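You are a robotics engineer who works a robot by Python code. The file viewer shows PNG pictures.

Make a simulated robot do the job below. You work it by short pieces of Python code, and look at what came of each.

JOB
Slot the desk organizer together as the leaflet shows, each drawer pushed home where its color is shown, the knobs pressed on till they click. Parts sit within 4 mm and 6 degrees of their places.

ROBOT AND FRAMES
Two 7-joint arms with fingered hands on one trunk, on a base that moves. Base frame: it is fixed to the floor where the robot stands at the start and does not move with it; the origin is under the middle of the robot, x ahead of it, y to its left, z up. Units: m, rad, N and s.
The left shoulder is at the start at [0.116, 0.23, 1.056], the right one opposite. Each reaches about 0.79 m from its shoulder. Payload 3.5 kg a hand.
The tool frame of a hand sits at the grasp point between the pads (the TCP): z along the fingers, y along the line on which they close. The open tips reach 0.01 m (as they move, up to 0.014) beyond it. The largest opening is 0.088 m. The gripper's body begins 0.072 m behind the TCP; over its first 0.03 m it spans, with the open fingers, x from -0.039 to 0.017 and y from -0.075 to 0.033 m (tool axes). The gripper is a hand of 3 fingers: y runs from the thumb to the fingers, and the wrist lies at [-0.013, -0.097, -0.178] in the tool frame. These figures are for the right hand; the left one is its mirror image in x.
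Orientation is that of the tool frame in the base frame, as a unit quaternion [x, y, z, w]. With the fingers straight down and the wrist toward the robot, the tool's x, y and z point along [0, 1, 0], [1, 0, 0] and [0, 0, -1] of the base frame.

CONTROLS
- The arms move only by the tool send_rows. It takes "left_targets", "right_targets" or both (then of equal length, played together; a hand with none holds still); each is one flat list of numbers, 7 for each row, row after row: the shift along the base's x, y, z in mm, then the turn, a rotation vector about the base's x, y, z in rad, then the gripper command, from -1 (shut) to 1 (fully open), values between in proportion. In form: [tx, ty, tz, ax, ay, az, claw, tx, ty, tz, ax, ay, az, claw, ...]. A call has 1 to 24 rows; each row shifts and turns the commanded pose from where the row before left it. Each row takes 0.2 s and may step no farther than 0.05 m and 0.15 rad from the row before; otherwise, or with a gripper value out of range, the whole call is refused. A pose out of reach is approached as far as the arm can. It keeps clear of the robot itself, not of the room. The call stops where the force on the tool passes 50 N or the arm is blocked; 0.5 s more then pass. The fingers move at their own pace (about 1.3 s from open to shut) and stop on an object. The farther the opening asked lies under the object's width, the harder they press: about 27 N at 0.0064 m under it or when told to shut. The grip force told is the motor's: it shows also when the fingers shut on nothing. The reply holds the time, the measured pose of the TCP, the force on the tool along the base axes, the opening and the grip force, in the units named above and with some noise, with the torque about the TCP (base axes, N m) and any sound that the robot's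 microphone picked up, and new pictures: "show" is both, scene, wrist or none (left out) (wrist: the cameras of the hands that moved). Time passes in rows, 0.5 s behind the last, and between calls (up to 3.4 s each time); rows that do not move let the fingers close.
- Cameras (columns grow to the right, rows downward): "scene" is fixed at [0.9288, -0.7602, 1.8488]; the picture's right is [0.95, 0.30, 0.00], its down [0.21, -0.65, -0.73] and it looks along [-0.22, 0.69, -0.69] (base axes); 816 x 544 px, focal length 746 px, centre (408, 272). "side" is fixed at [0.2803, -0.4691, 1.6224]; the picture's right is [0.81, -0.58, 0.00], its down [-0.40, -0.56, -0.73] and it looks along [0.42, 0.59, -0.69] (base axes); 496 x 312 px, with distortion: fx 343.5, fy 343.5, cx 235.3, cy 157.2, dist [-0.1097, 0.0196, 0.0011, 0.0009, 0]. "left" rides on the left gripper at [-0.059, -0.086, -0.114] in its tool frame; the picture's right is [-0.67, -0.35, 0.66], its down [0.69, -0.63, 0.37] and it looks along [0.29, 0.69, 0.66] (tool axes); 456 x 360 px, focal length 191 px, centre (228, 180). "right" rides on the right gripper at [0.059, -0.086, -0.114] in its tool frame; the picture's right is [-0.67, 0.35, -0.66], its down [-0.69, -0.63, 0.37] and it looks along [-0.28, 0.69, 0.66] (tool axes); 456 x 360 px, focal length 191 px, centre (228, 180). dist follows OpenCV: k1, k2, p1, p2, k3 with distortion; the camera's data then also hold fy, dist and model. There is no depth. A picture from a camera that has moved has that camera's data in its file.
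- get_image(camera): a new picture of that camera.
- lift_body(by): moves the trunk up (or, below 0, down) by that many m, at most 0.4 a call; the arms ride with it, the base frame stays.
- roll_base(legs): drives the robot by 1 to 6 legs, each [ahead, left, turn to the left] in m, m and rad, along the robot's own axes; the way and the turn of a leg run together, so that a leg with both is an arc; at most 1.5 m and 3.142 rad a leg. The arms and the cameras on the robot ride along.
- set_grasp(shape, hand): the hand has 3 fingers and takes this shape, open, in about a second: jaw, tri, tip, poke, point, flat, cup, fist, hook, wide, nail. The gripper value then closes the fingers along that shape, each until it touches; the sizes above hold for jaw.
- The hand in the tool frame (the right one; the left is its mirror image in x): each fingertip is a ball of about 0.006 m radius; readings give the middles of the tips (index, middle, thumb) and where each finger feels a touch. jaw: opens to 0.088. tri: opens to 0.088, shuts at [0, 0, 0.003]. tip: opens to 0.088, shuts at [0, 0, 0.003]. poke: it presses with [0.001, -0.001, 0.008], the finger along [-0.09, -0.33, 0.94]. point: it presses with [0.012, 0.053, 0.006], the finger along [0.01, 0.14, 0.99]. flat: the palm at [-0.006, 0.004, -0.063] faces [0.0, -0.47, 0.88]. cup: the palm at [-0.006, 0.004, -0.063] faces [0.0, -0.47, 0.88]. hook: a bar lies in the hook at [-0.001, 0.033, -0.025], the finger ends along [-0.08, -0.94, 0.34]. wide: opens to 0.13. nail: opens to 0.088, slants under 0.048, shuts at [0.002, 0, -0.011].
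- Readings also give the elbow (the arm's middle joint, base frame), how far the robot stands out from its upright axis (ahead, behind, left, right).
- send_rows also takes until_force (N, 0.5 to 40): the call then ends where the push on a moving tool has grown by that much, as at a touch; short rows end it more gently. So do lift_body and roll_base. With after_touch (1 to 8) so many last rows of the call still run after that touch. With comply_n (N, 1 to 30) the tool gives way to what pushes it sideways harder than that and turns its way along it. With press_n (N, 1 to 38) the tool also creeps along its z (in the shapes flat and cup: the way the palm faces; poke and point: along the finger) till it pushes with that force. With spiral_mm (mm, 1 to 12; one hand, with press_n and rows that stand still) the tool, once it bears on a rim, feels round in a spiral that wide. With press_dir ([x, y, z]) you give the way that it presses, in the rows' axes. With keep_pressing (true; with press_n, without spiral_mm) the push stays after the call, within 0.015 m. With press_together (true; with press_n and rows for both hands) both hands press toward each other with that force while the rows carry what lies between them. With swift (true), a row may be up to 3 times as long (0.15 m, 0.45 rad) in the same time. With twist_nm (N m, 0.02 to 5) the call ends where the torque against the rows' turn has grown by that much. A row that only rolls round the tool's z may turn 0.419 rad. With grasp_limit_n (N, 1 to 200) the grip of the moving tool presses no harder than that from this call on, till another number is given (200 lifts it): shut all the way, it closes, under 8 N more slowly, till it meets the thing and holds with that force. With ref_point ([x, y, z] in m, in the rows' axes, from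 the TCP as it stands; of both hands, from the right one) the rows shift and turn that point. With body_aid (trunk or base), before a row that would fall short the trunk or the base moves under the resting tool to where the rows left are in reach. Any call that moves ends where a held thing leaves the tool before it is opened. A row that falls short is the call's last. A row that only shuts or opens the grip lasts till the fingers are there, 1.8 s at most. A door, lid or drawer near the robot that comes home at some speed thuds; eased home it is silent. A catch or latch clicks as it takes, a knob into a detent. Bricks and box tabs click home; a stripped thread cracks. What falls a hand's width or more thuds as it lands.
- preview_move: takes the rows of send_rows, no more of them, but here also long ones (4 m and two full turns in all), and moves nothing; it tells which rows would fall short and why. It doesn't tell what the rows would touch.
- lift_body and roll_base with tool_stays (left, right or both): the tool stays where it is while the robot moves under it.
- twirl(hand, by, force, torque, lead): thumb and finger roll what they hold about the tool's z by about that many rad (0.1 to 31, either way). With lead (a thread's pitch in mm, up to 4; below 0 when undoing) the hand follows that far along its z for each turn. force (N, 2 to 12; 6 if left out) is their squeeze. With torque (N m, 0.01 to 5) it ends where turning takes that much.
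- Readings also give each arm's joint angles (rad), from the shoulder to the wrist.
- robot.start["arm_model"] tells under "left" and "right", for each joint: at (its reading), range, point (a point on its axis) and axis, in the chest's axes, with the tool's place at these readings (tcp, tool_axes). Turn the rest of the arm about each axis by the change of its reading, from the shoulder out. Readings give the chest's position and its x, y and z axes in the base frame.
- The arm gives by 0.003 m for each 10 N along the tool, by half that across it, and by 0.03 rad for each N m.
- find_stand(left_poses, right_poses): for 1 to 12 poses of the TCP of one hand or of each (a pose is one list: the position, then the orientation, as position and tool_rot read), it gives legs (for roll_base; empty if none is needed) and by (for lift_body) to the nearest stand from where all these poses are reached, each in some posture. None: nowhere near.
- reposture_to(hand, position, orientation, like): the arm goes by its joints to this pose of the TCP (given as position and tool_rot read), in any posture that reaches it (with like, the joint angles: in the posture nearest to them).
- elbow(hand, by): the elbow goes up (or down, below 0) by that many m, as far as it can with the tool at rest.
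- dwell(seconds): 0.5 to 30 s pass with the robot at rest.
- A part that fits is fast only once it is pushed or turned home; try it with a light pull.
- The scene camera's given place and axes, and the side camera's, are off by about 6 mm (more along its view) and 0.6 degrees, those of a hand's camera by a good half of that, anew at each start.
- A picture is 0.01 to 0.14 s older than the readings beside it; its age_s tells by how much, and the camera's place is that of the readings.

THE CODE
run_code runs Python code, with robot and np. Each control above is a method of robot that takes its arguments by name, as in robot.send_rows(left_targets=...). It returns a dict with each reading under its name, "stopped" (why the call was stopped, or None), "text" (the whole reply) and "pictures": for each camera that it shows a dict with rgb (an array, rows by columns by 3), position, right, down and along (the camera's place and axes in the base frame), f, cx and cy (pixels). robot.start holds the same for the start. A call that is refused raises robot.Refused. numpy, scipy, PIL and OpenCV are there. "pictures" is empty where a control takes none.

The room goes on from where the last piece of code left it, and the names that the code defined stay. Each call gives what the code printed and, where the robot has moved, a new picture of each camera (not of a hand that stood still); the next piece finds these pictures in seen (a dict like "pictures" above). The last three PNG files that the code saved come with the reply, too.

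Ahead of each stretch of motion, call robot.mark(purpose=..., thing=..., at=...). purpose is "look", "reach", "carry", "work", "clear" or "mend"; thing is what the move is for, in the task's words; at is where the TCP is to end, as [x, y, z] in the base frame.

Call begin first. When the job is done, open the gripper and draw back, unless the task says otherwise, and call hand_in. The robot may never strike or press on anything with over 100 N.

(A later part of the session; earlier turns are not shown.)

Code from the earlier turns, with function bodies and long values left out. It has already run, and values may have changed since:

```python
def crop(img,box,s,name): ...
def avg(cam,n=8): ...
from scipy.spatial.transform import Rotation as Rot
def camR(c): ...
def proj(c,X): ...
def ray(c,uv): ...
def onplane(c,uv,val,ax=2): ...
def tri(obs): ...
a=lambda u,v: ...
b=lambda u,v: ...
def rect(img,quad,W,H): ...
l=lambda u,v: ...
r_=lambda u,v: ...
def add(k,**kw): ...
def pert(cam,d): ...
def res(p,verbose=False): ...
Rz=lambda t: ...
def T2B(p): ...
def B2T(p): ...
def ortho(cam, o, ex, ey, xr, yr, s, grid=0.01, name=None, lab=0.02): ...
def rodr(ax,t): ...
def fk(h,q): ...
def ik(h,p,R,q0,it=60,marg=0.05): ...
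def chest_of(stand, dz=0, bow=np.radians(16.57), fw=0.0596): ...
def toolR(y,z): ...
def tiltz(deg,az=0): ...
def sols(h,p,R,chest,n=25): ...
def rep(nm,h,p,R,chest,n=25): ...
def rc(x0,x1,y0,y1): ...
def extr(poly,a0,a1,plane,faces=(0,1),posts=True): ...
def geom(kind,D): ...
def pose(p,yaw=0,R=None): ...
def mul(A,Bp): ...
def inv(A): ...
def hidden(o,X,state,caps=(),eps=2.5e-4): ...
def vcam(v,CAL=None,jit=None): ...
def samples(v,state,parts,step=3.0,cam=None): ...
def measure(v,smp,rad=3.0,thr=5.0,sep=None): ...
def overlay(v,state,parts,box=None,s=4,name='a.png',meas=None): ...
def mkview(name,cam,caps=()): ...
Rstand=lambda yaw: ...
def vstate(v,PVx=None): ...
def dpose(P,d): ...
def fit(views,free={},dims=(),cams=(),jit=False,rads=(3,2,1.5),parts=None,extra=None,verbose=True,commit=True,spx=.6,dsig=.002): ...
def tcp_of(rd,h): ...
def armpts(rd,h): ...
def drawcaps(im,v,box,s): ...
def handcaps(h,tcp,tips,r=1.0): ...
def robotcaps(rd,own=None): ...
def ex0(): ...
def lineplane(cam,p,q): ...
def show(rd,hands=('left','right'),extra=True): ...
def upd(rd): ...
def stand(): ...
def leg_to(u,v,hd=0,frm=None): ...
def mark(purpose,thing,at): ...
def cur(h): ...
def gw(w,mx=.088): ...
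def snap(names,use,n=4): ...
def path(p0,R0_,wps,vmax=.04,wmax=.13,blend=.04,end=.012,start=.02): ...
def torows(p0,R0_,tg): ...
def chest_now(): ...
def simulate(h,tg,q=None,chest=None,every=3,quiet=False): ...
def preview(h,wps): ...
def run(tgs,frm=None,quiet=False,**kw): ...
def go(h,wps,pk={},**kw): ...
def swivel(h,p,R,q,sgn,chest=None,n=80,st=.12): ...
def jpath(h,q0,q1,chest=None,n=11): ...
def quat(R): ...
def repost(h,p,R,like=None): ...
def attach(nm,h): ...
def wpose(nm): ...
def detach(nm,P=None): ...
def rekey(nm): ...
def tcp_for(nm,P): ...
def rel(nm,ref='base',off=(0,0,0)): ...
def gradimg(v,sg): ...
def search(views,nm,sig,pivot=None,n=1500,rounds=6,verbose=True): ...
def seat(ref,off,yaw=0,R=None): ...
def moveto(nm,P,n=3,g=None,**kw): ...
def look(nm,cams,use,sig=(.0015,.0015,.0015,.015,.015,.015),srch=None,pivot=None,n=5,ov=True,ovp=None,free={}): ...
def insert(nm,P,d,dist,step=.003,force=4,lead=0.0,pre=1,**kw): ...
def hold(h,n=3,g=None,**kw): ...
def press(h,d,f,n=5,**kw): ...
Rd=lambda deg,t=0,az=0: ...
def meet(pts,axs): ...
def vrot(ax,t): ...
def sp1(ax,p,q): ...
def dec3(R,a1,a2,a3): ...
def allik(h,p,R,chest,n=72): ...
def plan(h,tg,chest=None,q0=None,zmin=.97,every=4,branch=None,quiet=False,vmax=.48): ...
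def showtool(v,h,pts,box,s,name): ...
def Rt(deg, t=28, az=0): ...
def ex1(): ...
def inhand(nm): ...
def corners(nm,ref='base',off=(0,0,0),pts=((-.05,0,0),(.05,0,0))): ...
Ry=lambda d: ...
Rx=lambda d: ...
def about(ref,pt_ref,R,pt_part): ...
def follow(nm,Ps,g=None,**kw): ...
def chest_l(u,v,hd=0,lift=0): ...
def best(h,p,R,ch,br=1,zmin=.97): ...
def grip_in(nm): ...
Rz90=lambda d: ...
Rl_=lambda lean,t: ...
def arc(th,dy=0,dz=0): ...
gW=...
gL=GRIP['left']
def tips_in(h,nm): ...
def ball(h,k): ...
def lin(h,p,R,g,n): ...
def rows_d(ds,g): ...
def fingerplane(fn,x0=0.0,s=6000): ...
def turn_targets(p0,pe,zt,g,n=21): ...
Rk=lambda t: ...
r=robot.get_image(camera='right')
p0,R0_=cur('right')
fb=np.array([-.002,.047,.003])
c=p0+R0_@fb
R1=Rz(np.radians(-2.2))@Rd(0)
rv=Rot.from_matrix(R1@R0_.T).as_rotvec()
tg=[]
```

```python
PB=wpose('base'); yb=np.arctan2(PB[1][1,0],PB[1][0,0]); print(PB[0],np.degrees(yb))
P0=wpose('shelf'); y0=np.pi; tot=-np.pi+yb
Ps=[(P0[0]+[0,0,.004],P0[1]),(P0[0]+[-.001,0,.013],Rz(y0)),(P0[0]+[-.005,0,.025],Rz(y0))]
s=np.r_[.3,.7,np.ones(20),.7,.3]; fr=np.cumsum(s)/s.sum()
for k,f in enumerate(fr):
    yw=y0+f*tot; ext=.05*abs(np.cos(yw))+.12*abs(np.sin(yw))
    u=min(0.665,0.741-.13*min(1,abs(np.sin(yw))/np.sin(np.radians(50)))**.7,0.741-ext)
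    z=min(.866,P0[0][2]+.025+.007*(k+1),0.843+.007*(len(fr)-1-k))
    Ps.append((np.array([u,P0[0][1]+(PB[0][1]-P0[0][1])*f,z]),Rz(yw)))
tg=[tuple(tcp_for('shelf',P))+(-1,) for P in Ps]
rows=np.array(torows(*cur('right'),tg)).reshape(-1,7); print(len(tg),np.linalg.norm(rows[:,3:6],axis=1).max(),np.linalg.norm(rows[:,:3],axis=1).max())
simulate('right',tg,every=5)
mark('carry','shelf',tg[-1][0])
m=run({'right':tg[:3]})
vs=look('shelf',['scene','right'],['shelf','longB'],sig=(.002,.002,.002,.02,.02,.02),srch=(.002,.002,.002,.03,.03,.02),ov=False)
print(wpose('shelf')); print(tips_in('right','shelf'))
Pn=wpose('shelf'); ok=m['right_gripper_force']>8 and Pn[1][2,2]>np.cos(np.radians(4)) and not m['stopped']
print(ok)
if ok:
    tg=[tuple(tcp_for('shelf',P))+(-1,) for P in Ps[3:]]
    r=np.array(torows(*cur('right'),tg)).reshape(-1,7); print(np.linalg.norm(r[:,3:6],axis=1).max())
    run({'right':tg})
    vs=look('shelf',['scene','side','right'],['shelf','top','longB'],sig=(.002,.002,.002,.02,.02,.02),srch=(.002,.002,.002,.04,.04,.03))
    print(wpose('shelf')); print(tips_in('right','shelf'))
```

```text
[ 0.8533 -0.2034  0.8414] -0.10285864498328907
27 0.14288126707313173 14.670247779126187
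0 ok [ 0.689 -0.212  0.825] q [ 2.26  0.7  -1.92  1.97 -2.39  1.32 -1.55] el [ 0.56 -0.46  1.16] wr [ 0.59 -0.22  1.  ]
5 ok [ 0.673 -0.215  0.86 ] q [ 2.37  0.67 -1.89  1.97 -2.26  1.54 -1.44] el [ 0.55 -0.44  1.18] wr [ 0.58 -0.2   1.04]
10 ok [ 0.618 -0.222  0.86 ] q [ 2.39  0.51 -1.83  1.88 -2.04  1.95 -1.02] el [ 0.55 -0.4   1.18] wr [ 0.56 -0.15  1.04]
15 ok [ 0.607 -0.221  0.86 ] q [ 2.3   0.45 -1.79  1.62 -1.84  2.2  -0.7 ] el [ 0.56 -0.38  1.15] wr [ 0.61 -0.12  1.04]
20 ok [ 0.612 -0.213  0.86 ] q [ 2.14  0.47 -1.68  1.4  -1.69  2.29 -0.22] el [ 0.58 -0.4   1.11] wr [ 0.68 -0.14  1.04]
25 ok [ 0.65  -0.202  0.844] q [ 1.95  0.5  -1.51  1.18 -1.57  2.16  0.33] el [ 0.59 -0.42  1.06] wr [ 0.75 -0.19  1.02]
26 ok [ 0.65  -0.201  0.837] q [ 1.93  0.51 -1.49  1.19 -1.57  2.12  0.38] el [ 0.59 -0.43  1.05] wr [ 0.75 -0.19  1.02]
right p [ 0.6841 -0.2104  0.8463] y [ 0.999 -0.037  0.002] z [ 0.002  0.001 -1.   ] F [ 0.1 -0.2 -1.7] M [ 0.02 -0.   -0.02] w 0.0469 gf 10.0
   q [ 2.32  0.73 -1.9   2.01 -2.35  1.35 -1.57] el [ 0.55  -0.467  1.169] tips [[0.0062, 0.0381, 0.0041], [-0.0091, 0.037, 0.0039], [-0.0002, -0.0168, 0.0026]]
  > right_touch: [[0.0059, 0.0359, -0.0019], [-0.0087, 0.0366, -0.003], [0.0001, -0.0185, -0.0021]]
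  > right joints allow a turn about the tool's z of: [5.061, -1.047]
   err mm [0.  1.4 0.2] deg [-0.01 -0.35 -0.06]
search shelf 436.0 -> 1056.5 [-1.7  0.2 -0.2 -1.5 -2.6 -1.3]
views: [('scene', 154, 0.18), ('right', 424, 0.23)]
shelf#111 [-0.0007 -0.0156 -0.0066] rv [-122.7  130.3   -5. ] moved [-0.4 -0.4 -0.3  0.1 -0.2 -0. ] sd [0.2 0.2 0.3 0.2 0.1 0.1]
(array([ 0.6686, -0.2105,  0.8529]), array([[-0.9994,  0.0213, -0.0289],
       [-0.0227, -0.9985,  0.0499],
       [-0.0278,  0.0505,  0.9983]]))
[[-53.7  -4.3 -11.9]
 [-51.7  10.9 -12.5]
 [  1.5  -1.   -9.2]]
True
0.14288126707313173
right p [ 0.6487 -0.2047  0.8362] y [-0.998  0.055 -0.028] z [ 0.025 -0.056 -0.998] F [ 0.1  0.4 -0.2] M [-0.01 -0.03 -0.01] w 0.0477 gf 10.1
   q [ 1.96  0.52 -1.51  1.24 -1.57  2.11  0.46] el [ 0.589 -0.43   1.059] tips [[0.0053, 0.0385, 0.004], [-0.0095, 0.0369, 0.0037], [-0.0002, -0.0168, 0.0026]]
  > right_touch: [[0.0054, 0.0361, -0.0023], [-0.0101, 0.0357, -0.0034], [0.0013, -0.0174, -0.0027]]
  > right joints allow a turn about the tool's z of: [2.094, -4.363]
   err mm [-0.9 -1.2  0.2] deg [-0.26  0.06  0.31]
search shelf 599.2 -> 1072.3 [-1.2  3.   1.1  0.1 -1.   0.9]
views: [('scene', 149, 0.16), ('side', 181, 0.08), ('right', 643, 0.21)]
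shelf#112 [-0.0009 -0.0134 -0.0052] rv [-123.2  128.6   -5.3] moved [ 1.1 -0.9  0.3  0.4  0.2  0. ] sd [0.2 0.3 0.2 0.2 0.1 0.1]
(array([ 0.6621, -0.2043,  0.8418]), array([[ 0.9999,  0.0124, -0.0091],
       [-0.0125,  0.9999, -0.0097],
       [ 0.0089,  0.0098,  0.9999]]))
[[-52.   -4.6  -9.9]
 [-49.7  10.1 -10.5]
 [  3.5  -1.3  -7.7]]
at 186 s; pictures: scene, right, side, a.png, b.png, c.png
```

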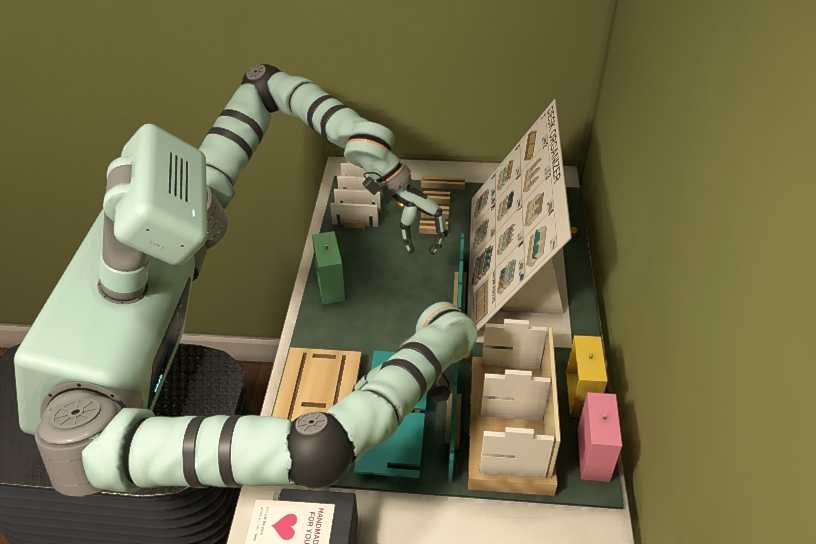

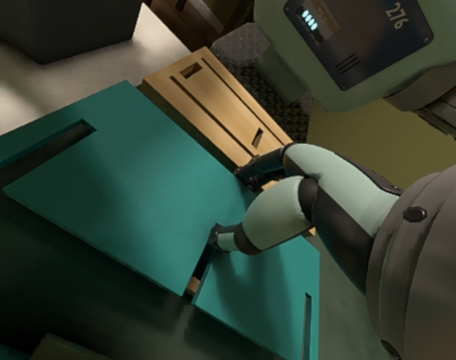

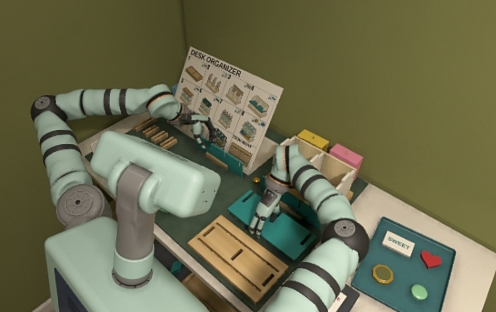

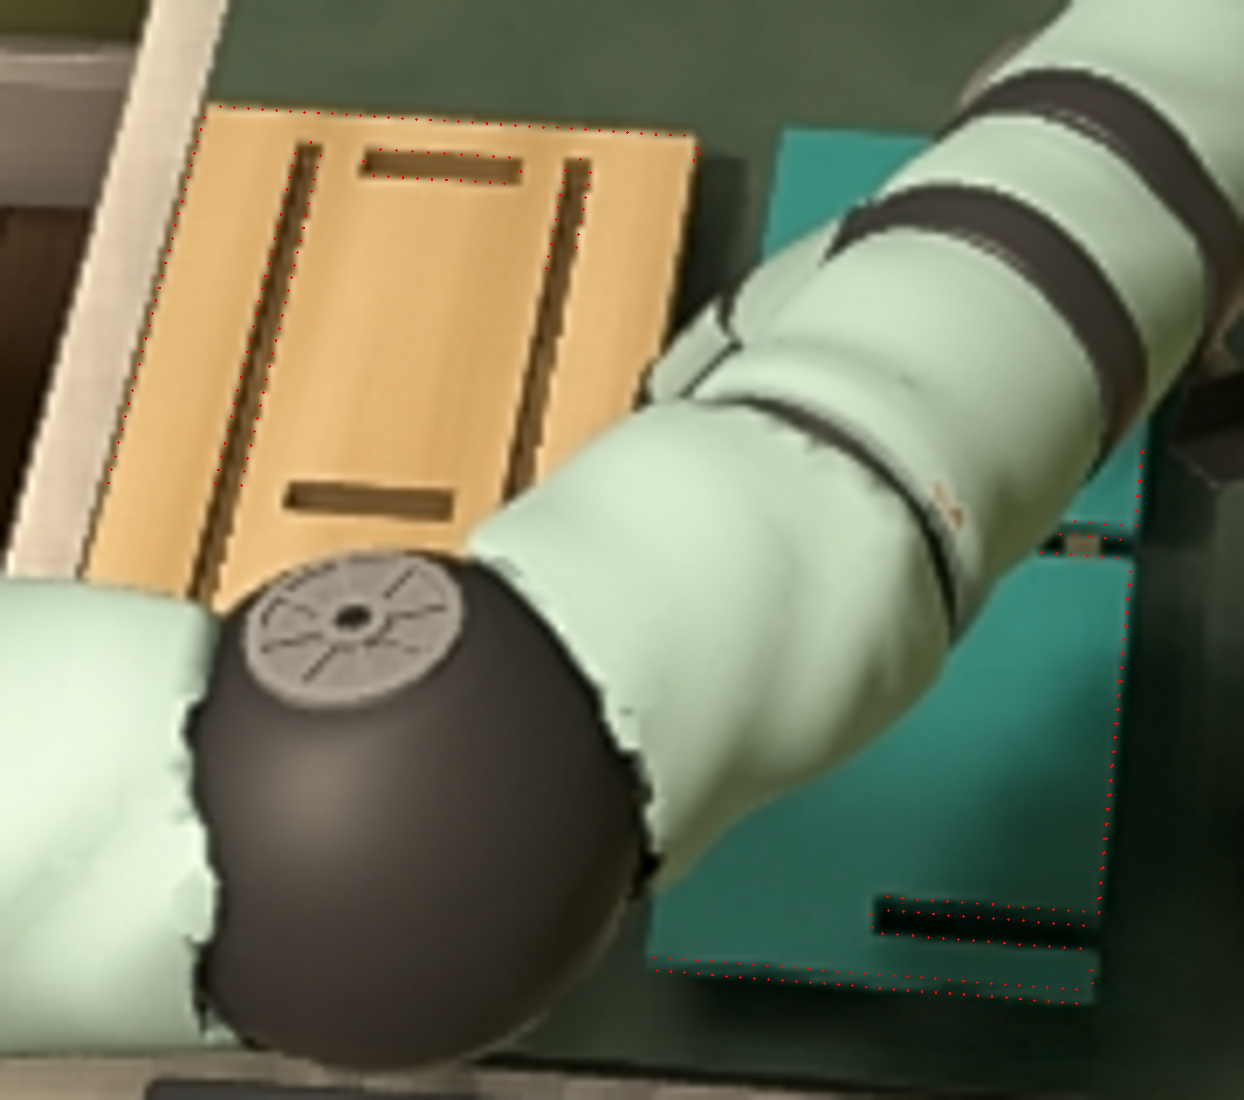

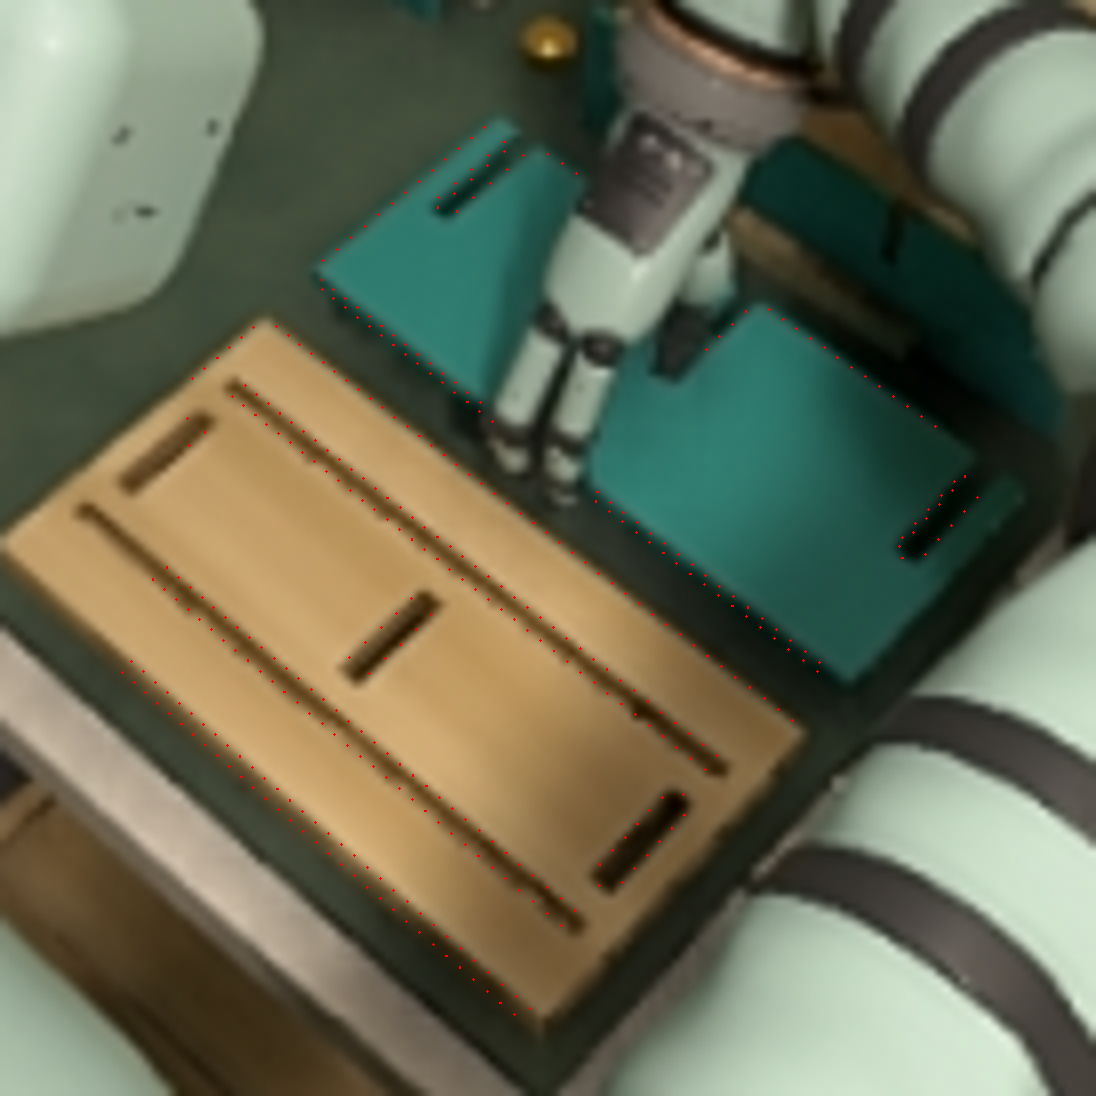

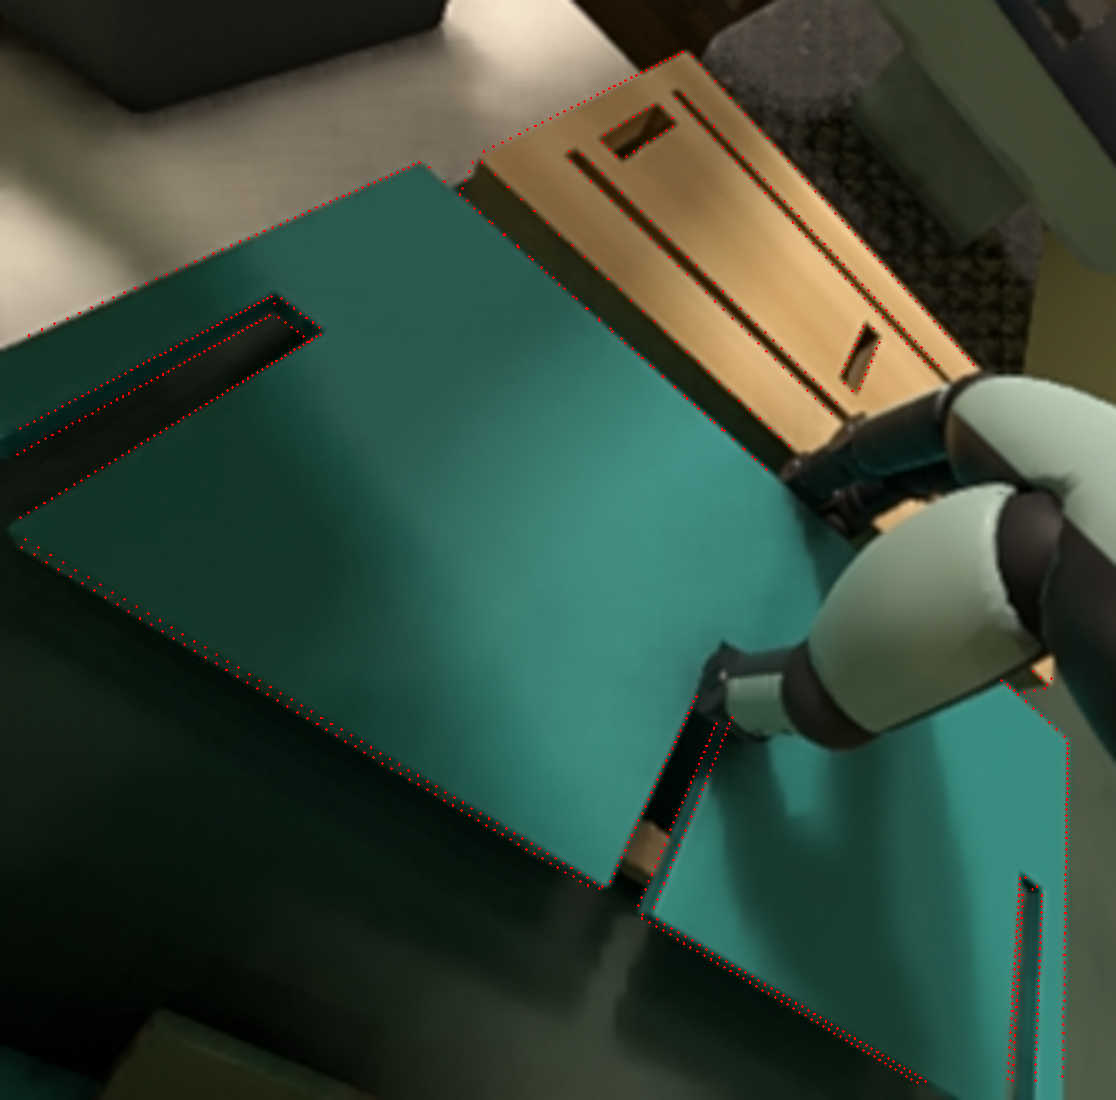

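```python
Pt=(np.array([0.667,PB[0][1],0.8268]),Rz(yb))
pe,Re=tcp_for('shelf',Pt); p0,R0_=cur('right'); rv=Rot.from_matrix(Re@R0_.T).as_rotvec()
tR=[(p0+(pe-p0)*np.array([a,a,b]),Rot.from_rotvec(rv*a).as_matrix()@R0_,-1) for a,b in ((.4,.15),(.8,.4),(1,.65),(1,.85),(1,.97),(1,1))]
RLp=Ry(8)@Rt(0,35,-90); mid=np.array([0.0088,0.0175,0.0033]); pLc=np.array([0.667,-0.155,0.8328])-RLp@mid; print(pLc)
pl,Rl=cur('left')
tL=path(pl,Rl,[(pLc+[0,0.03,.05],RLp,gL),(pLc+[0,0,.005],RLp,gL)],vmax=.035,blend=.02,end=.008)
print(len(tL)); simulate('left',tL,every=3)
mark('carry','shelf',pe)
run({'right':tR,'left':tL})
vs=look('shelf',['scene','left','right'],['shelf','top','longB'],sig=(.002,.002,.002,.02,.02,.02),srch=(.002,.002,.001,.01,.01,.02))
print(wpose('shelf')); print(tips_in('right','shelf')); print(tips_in('left','shelf'))
```

```text
[ 0.6507 -0.1603  0.8429]
10
0 ok [0.687 0.042 0.953] q [ 2.01  1.74 -1.5   2.16 -1.85  1.04 -2.16] el [0.38 0.31 1.12] wr [0.59 0.12 1.12]
3 ok [ 0.669 -0.044  0.923] q [ 1.97  1.57 -1.5   2.27 -2.02  0.96 -1.82] el [0.43 0.29 1.12] wr [0.58 0.05 1.08]
6 ok [ 0.652 -0.129  0.89 ] q [ 1.9   1.32 -1.5   2.3  -2.28  0.94 -1.48] el [0.49 0.25 1.1 ] wr [ 0.57 -0.02  1.04]
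9 ok [ 0.651 -0.16   0.848] q [ 1.82  1.17 -1.53  2.26 -2.49  0.97 -1.34] el [0.52 0.22 1.07] wr [ 0.57 -0.05  1.  ]
right p [ 0.656  -0.2022  0.8218] y [-0.999  0.045 -0.021] z [ 0.018 -0.059 -0.998] F [ 0.6 -0.6 -0.9] M [-0.02  0.01  0.01] w 0.0468 gf 10.2
   q [ 1.92  0.48 -1.51  1.18 -1.62  2.13  0.41] el [ 0.586 -0.424  1.045] tips [[0.0052, 0.0379, 0.0031], [-0.0094, 0.0364, 0.0046], [-0.0004, -0.0164, 0.0008]]
left p [ 0.648  -0.1602  0.8486] y [ 0.99   0.004 -0.138] z [-0.112 -0.571 -0.814] F [-0.6  0.4  0.3] M [-0.03  0.01  0.01] w 0.0241 gf 0.0
   q [ 1.79  1.18 -1.49  2.28 -2.52  1.   -1.34] el [0.513 0.227 1.07 ] tips [[-0.0055, 0.018, 0.0033], [0.0088, 0.0175, 0.0033], [-0.0006, -0.0188, 0.0028]]
  > right_touch: [[0.0053, 0.0364, -0.0022], [-0.0091, 0.0353, -0.0038], [-0.0005, -0.0165, -0.0032]]
  > left joints allow a turn about the tool's z of: [3.491, -1.047]
  > right joints allow a turn about the tool's z of: [2.094, -1.222]
   err mm [2.4 1.9 0.4] deg [ 0.36 -0.07 -0.06]
   err mm [-2.7  0.2  0.7] deg [ 0.23 -0.05  0.18]
search shelf 748.6 -> 1183.1 [ 0.9  1.  -0.2 -0.3  0.5 -0.1]
views: [('scene', 159, 0.15), ('left', 259, 0.17), ('right', 663, 0.21)]
shelf#113 [ 0.0012 -0.0119 -0.0057] rv [-123.5  129.2   -5.1] moved [ 1.2  0.5 -0.3 -0.1  0.  -0. ] sd [0.2 0.1 0.2 0.1 0.1 0.1]
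(array([ 0.6677, -0.2035,  0.8278]), array([[ 1.    ,  0.0014,  0.0058],
       [-0.0014,  1.    ,  0.0033],
       [-0.0058, -0.0033,  1.    ]]))
[[-49.7  -2.3  -9.9]
 [-47.5  12.1 -12.1]
 [  4.7   1.   -6.5]]
[[ -1.9  37.   18.8]
 [ -3.6  48.7  10.9]
 [-38.8  41.1  21.4]]
at 189 s; pictures: scene, right, left, side, a.png, b.png, c.png
```

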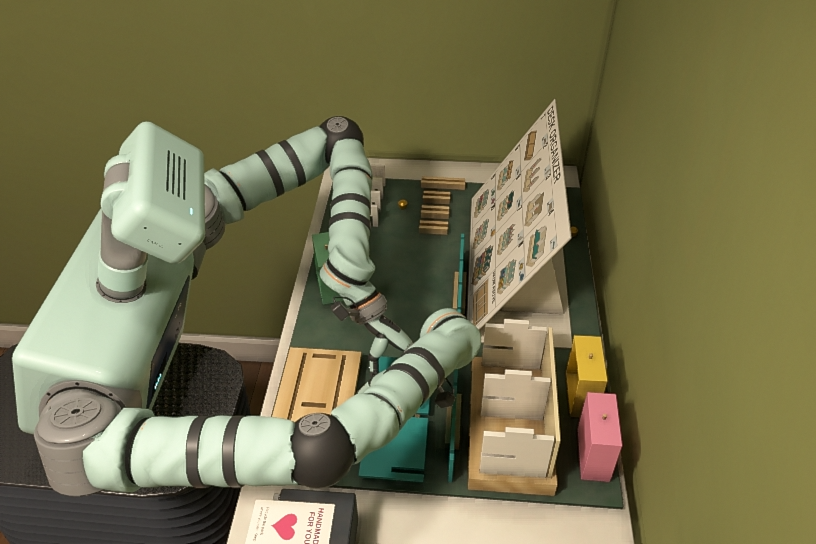

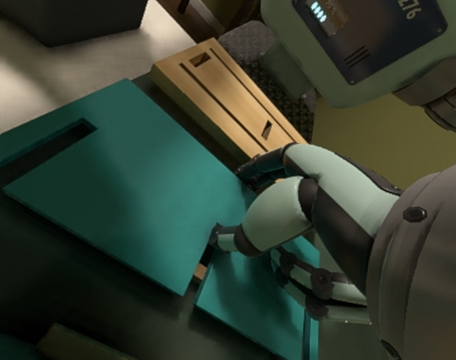

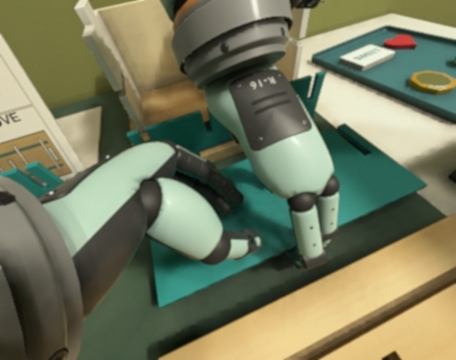

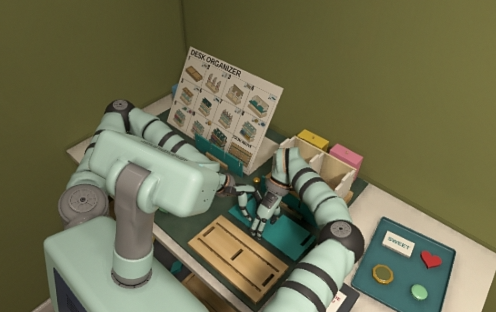

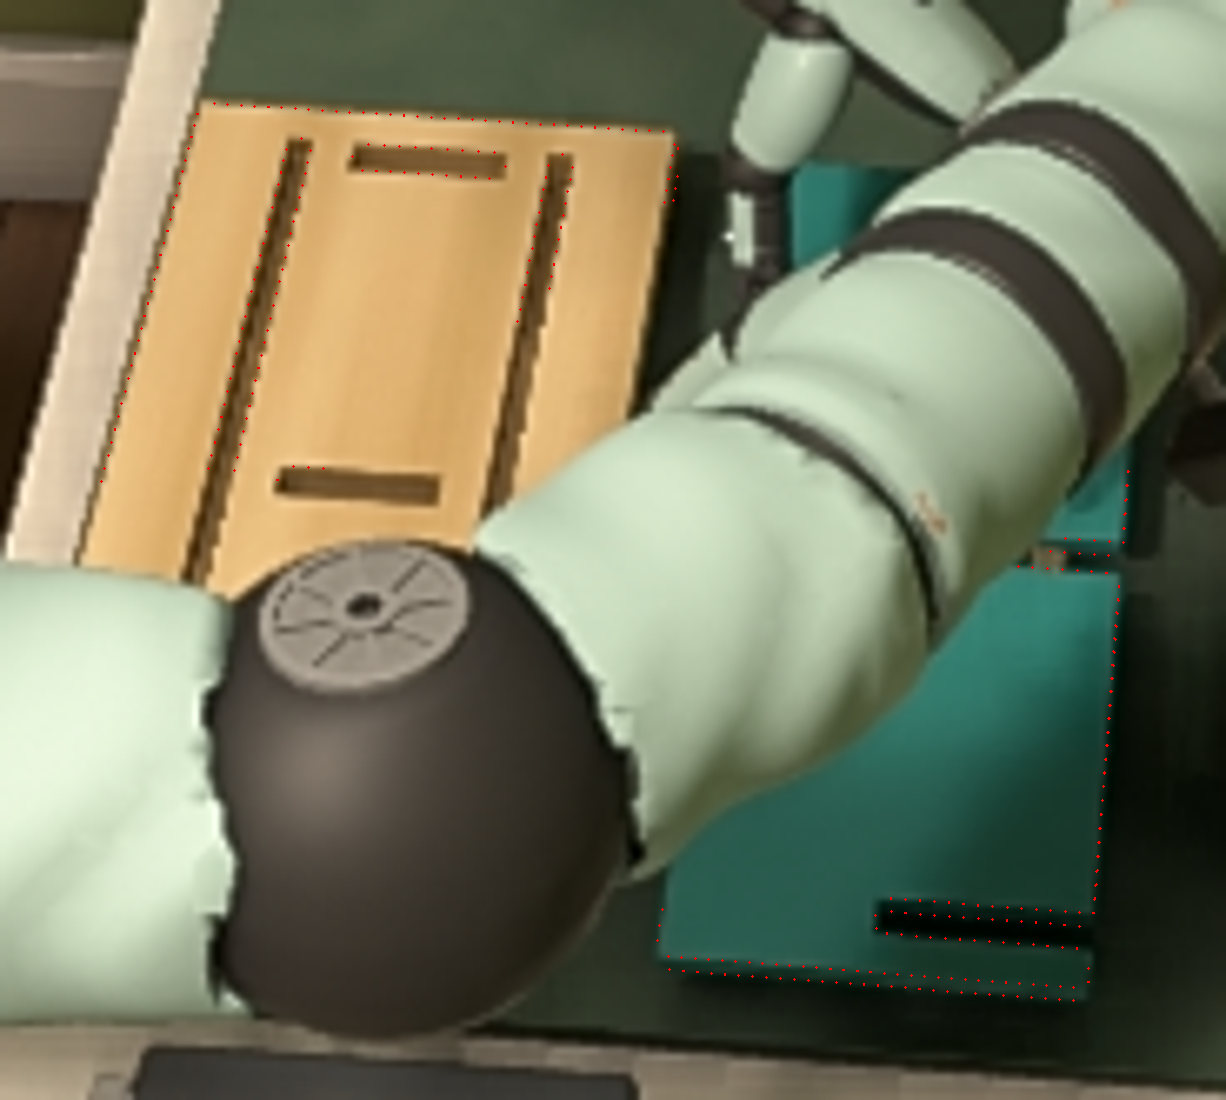

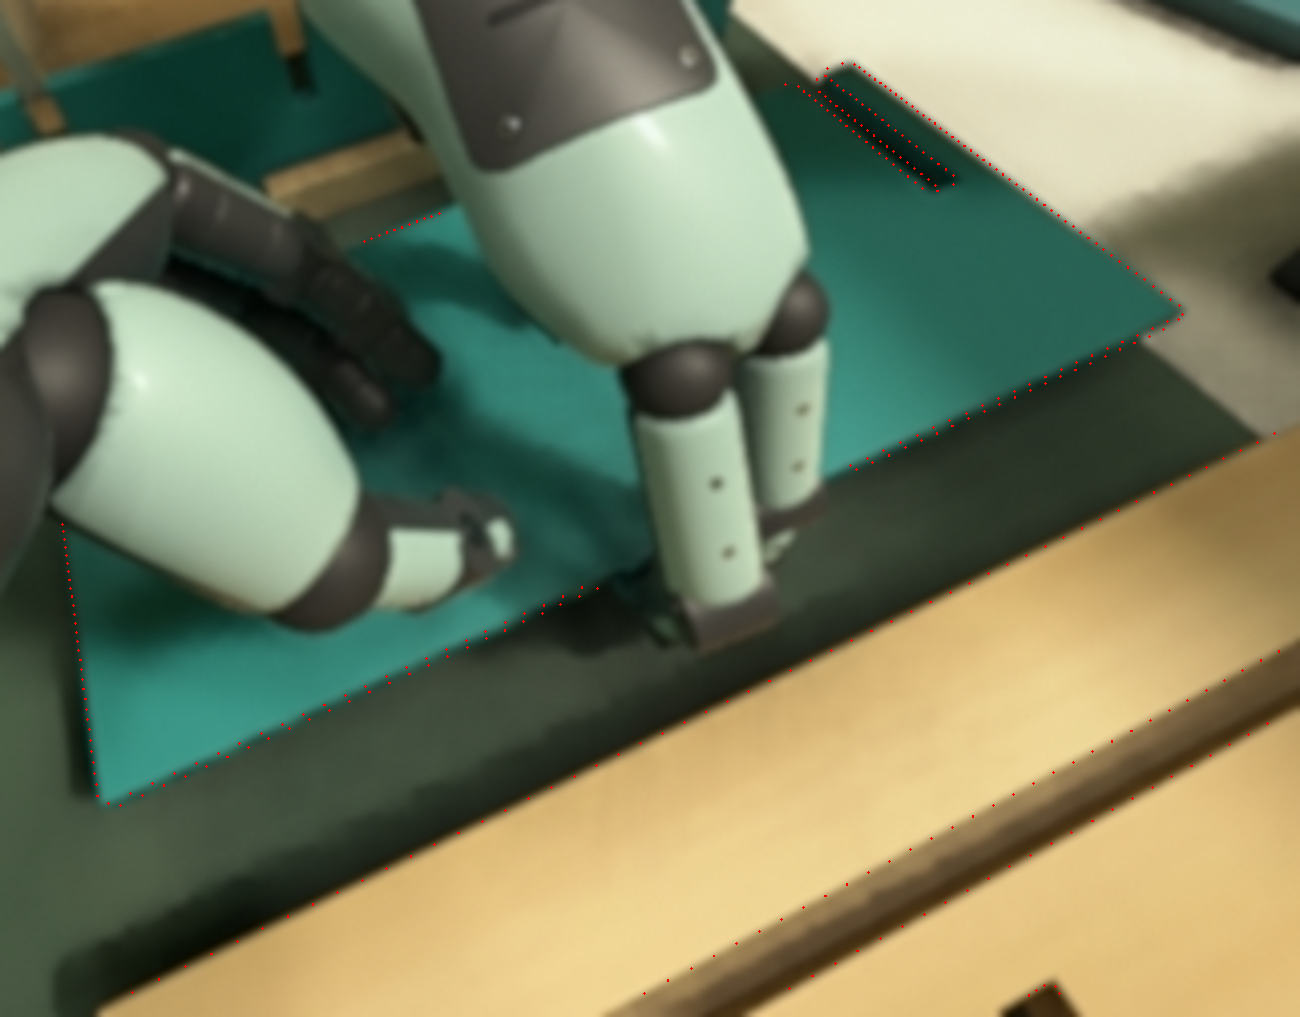

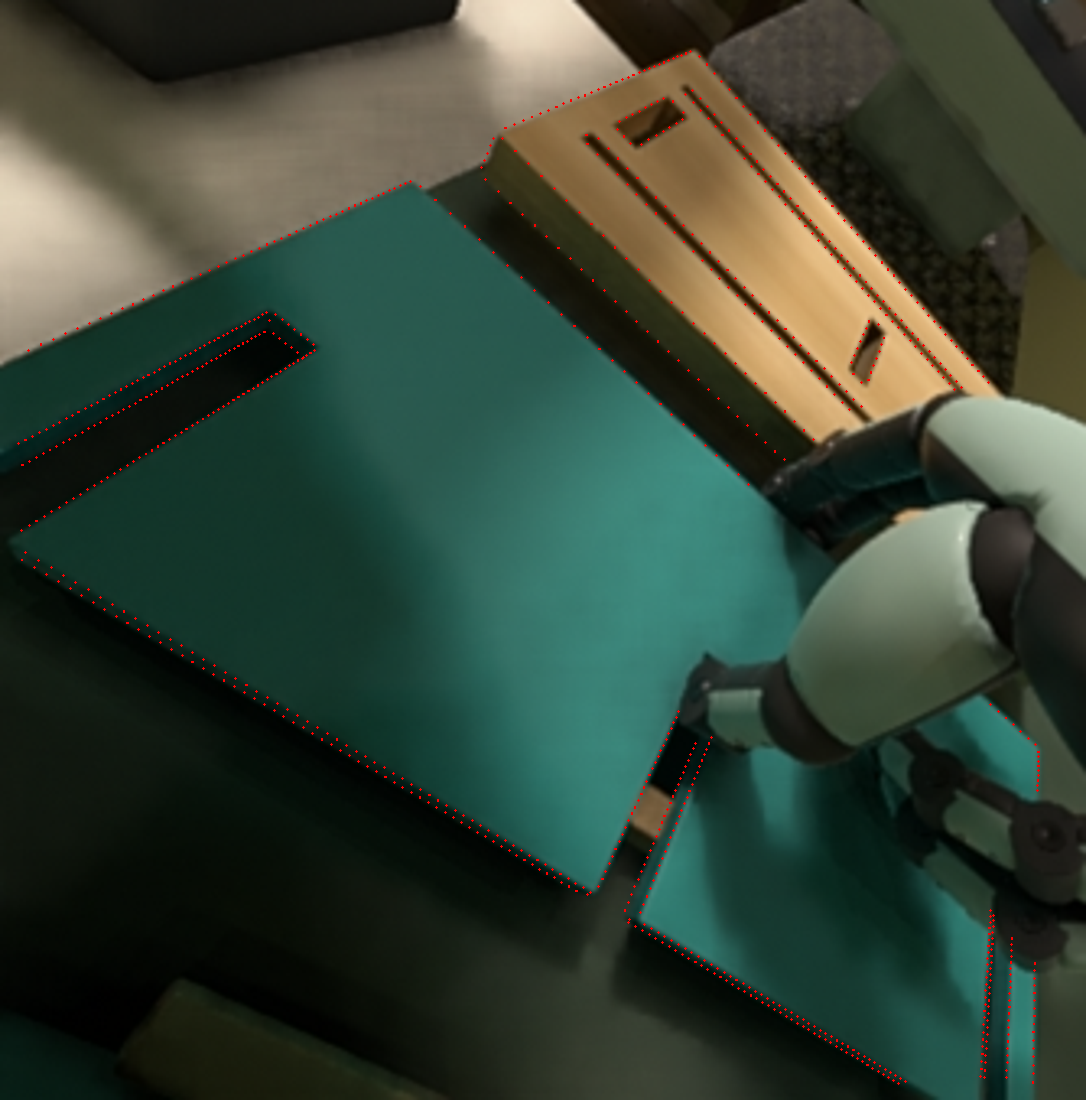

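```python
pl,Rl=cur('left'); pr,Rr=cur('right'); g1=gW(.064)
mark('clear','shelf',pr+[-.011,0,.035])
tL=[(pl+[0.001,0,-.004],Rl,gL),(pl+[0.002,0,-.0068],Rl,gL)]
tR=[(pr,Rr,-1),(pr+[0,0,-.0005],Rr,-1)]+[(pr+[du,0,dz],Rr,g1) for du,dz in ((-.004,0),(-.008,.002),(-.010,.005),(-.010,.009),(-.010,.014),(-.010,.021),(-.010,.030))]
run({'right':tR,'left':tL})
detach('shelf',(np.array([0.668,-0.2035,0.8268]),Rz(0)))
vs=look('shelf',['scene','left','right'],['shelf','top','longB'],sig=(.002,.002,.002,.02,.02,.02),srch=(.003,.002,.001,.01,.01,.02))
print(wpose('shelf')); print(tips_in('right','shelf')); print(tips_in('left','shelf'))
```

```text
right p [ 0.6441 -0.2037  0.8505] y [-0.999  0.045 -0.024] z [ 0.021 -0.057 -0.998] F [0.2 0.7 0. ] M [0.02 0.03 0.  ] w 0.0663 gf 0.0
   q [ 1.96  0.52 -1.48  1.24 -1.6   2.16  0.45] el [ 0.586 -0.428  1.065] tips [[0.0045, 0.0376, 0.0039], [-0.0094, 0.039, 0.0027], [0.0001, -0.0395, 0.003]]
left p [ 0.652  -0.1597  0.8427] y [ 0.991  0.005 -0.134] z [-0.107 -0.57  -0.815] F [ 0.2 -0.5  6.6] M [ 0.03 -0.1   0.02] w 0.0242 gf 0.1
   q [ 1.78  1.17 -1.5   2.27 -2.53  1.   -1.34] el [0.518 0.225 1.068] tips [[-0.0055, 0.018, 0.0033], [0.0088, 0.0175, 0.0033], [-0.0006, -0.0188, 0.0028]]
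  > left_touch: [-, [0.0129, 0.0153, 0.0088], -]
  > left joints allow a turn about the tool's z of: [3.316, -0.873]
  > right joints allow a turn about the tool's z of: [2.094, -1.222]
   err mm [-2.  -1.5 -1.3] deg [ 0.14 -0.18  0.01]
   err mm [2.  0.5 0.9] deg [ 0.06 -0.24  0.07]
search shelf 750.2 -> 1067.8 [ 1.1  0.5  0.9  0.2 -0.1  0.9]
views: [('scene', 118, 0.26), ('left', 142, 0.17), ('right', 421, 0.23)]
shelf#115 [ 0.6692 -0.2035  0.8272] rv [ 0.1 -0.2  0.9] moved [ 0.1 -0.5 -0.5 -0.1 -0.1 -0. ] sd [0.2 0.2 0.2 0.1 0.2 0.1]
(array([ 0.6692, -0.2035,  0.8272]), array([[ 0.9999, -0.0161, -0.0043],
       [ 0.0161,  0.9999, -0.0013],
       [ 0.0043,  0.0012,  1.    ]]))
[[-62.8  -2.1  19. ]
 [-63.4  11.9  19.4]
 [ 14.4  -2.4  21.2]]
[[  1.4  37.5  13.4]
 [ -0.1  49.3   5.4]
 [-35.3  42.3  16.2]]
at 191 s; pictures: scene, right, left, side, a.png, b.png, c.png
```

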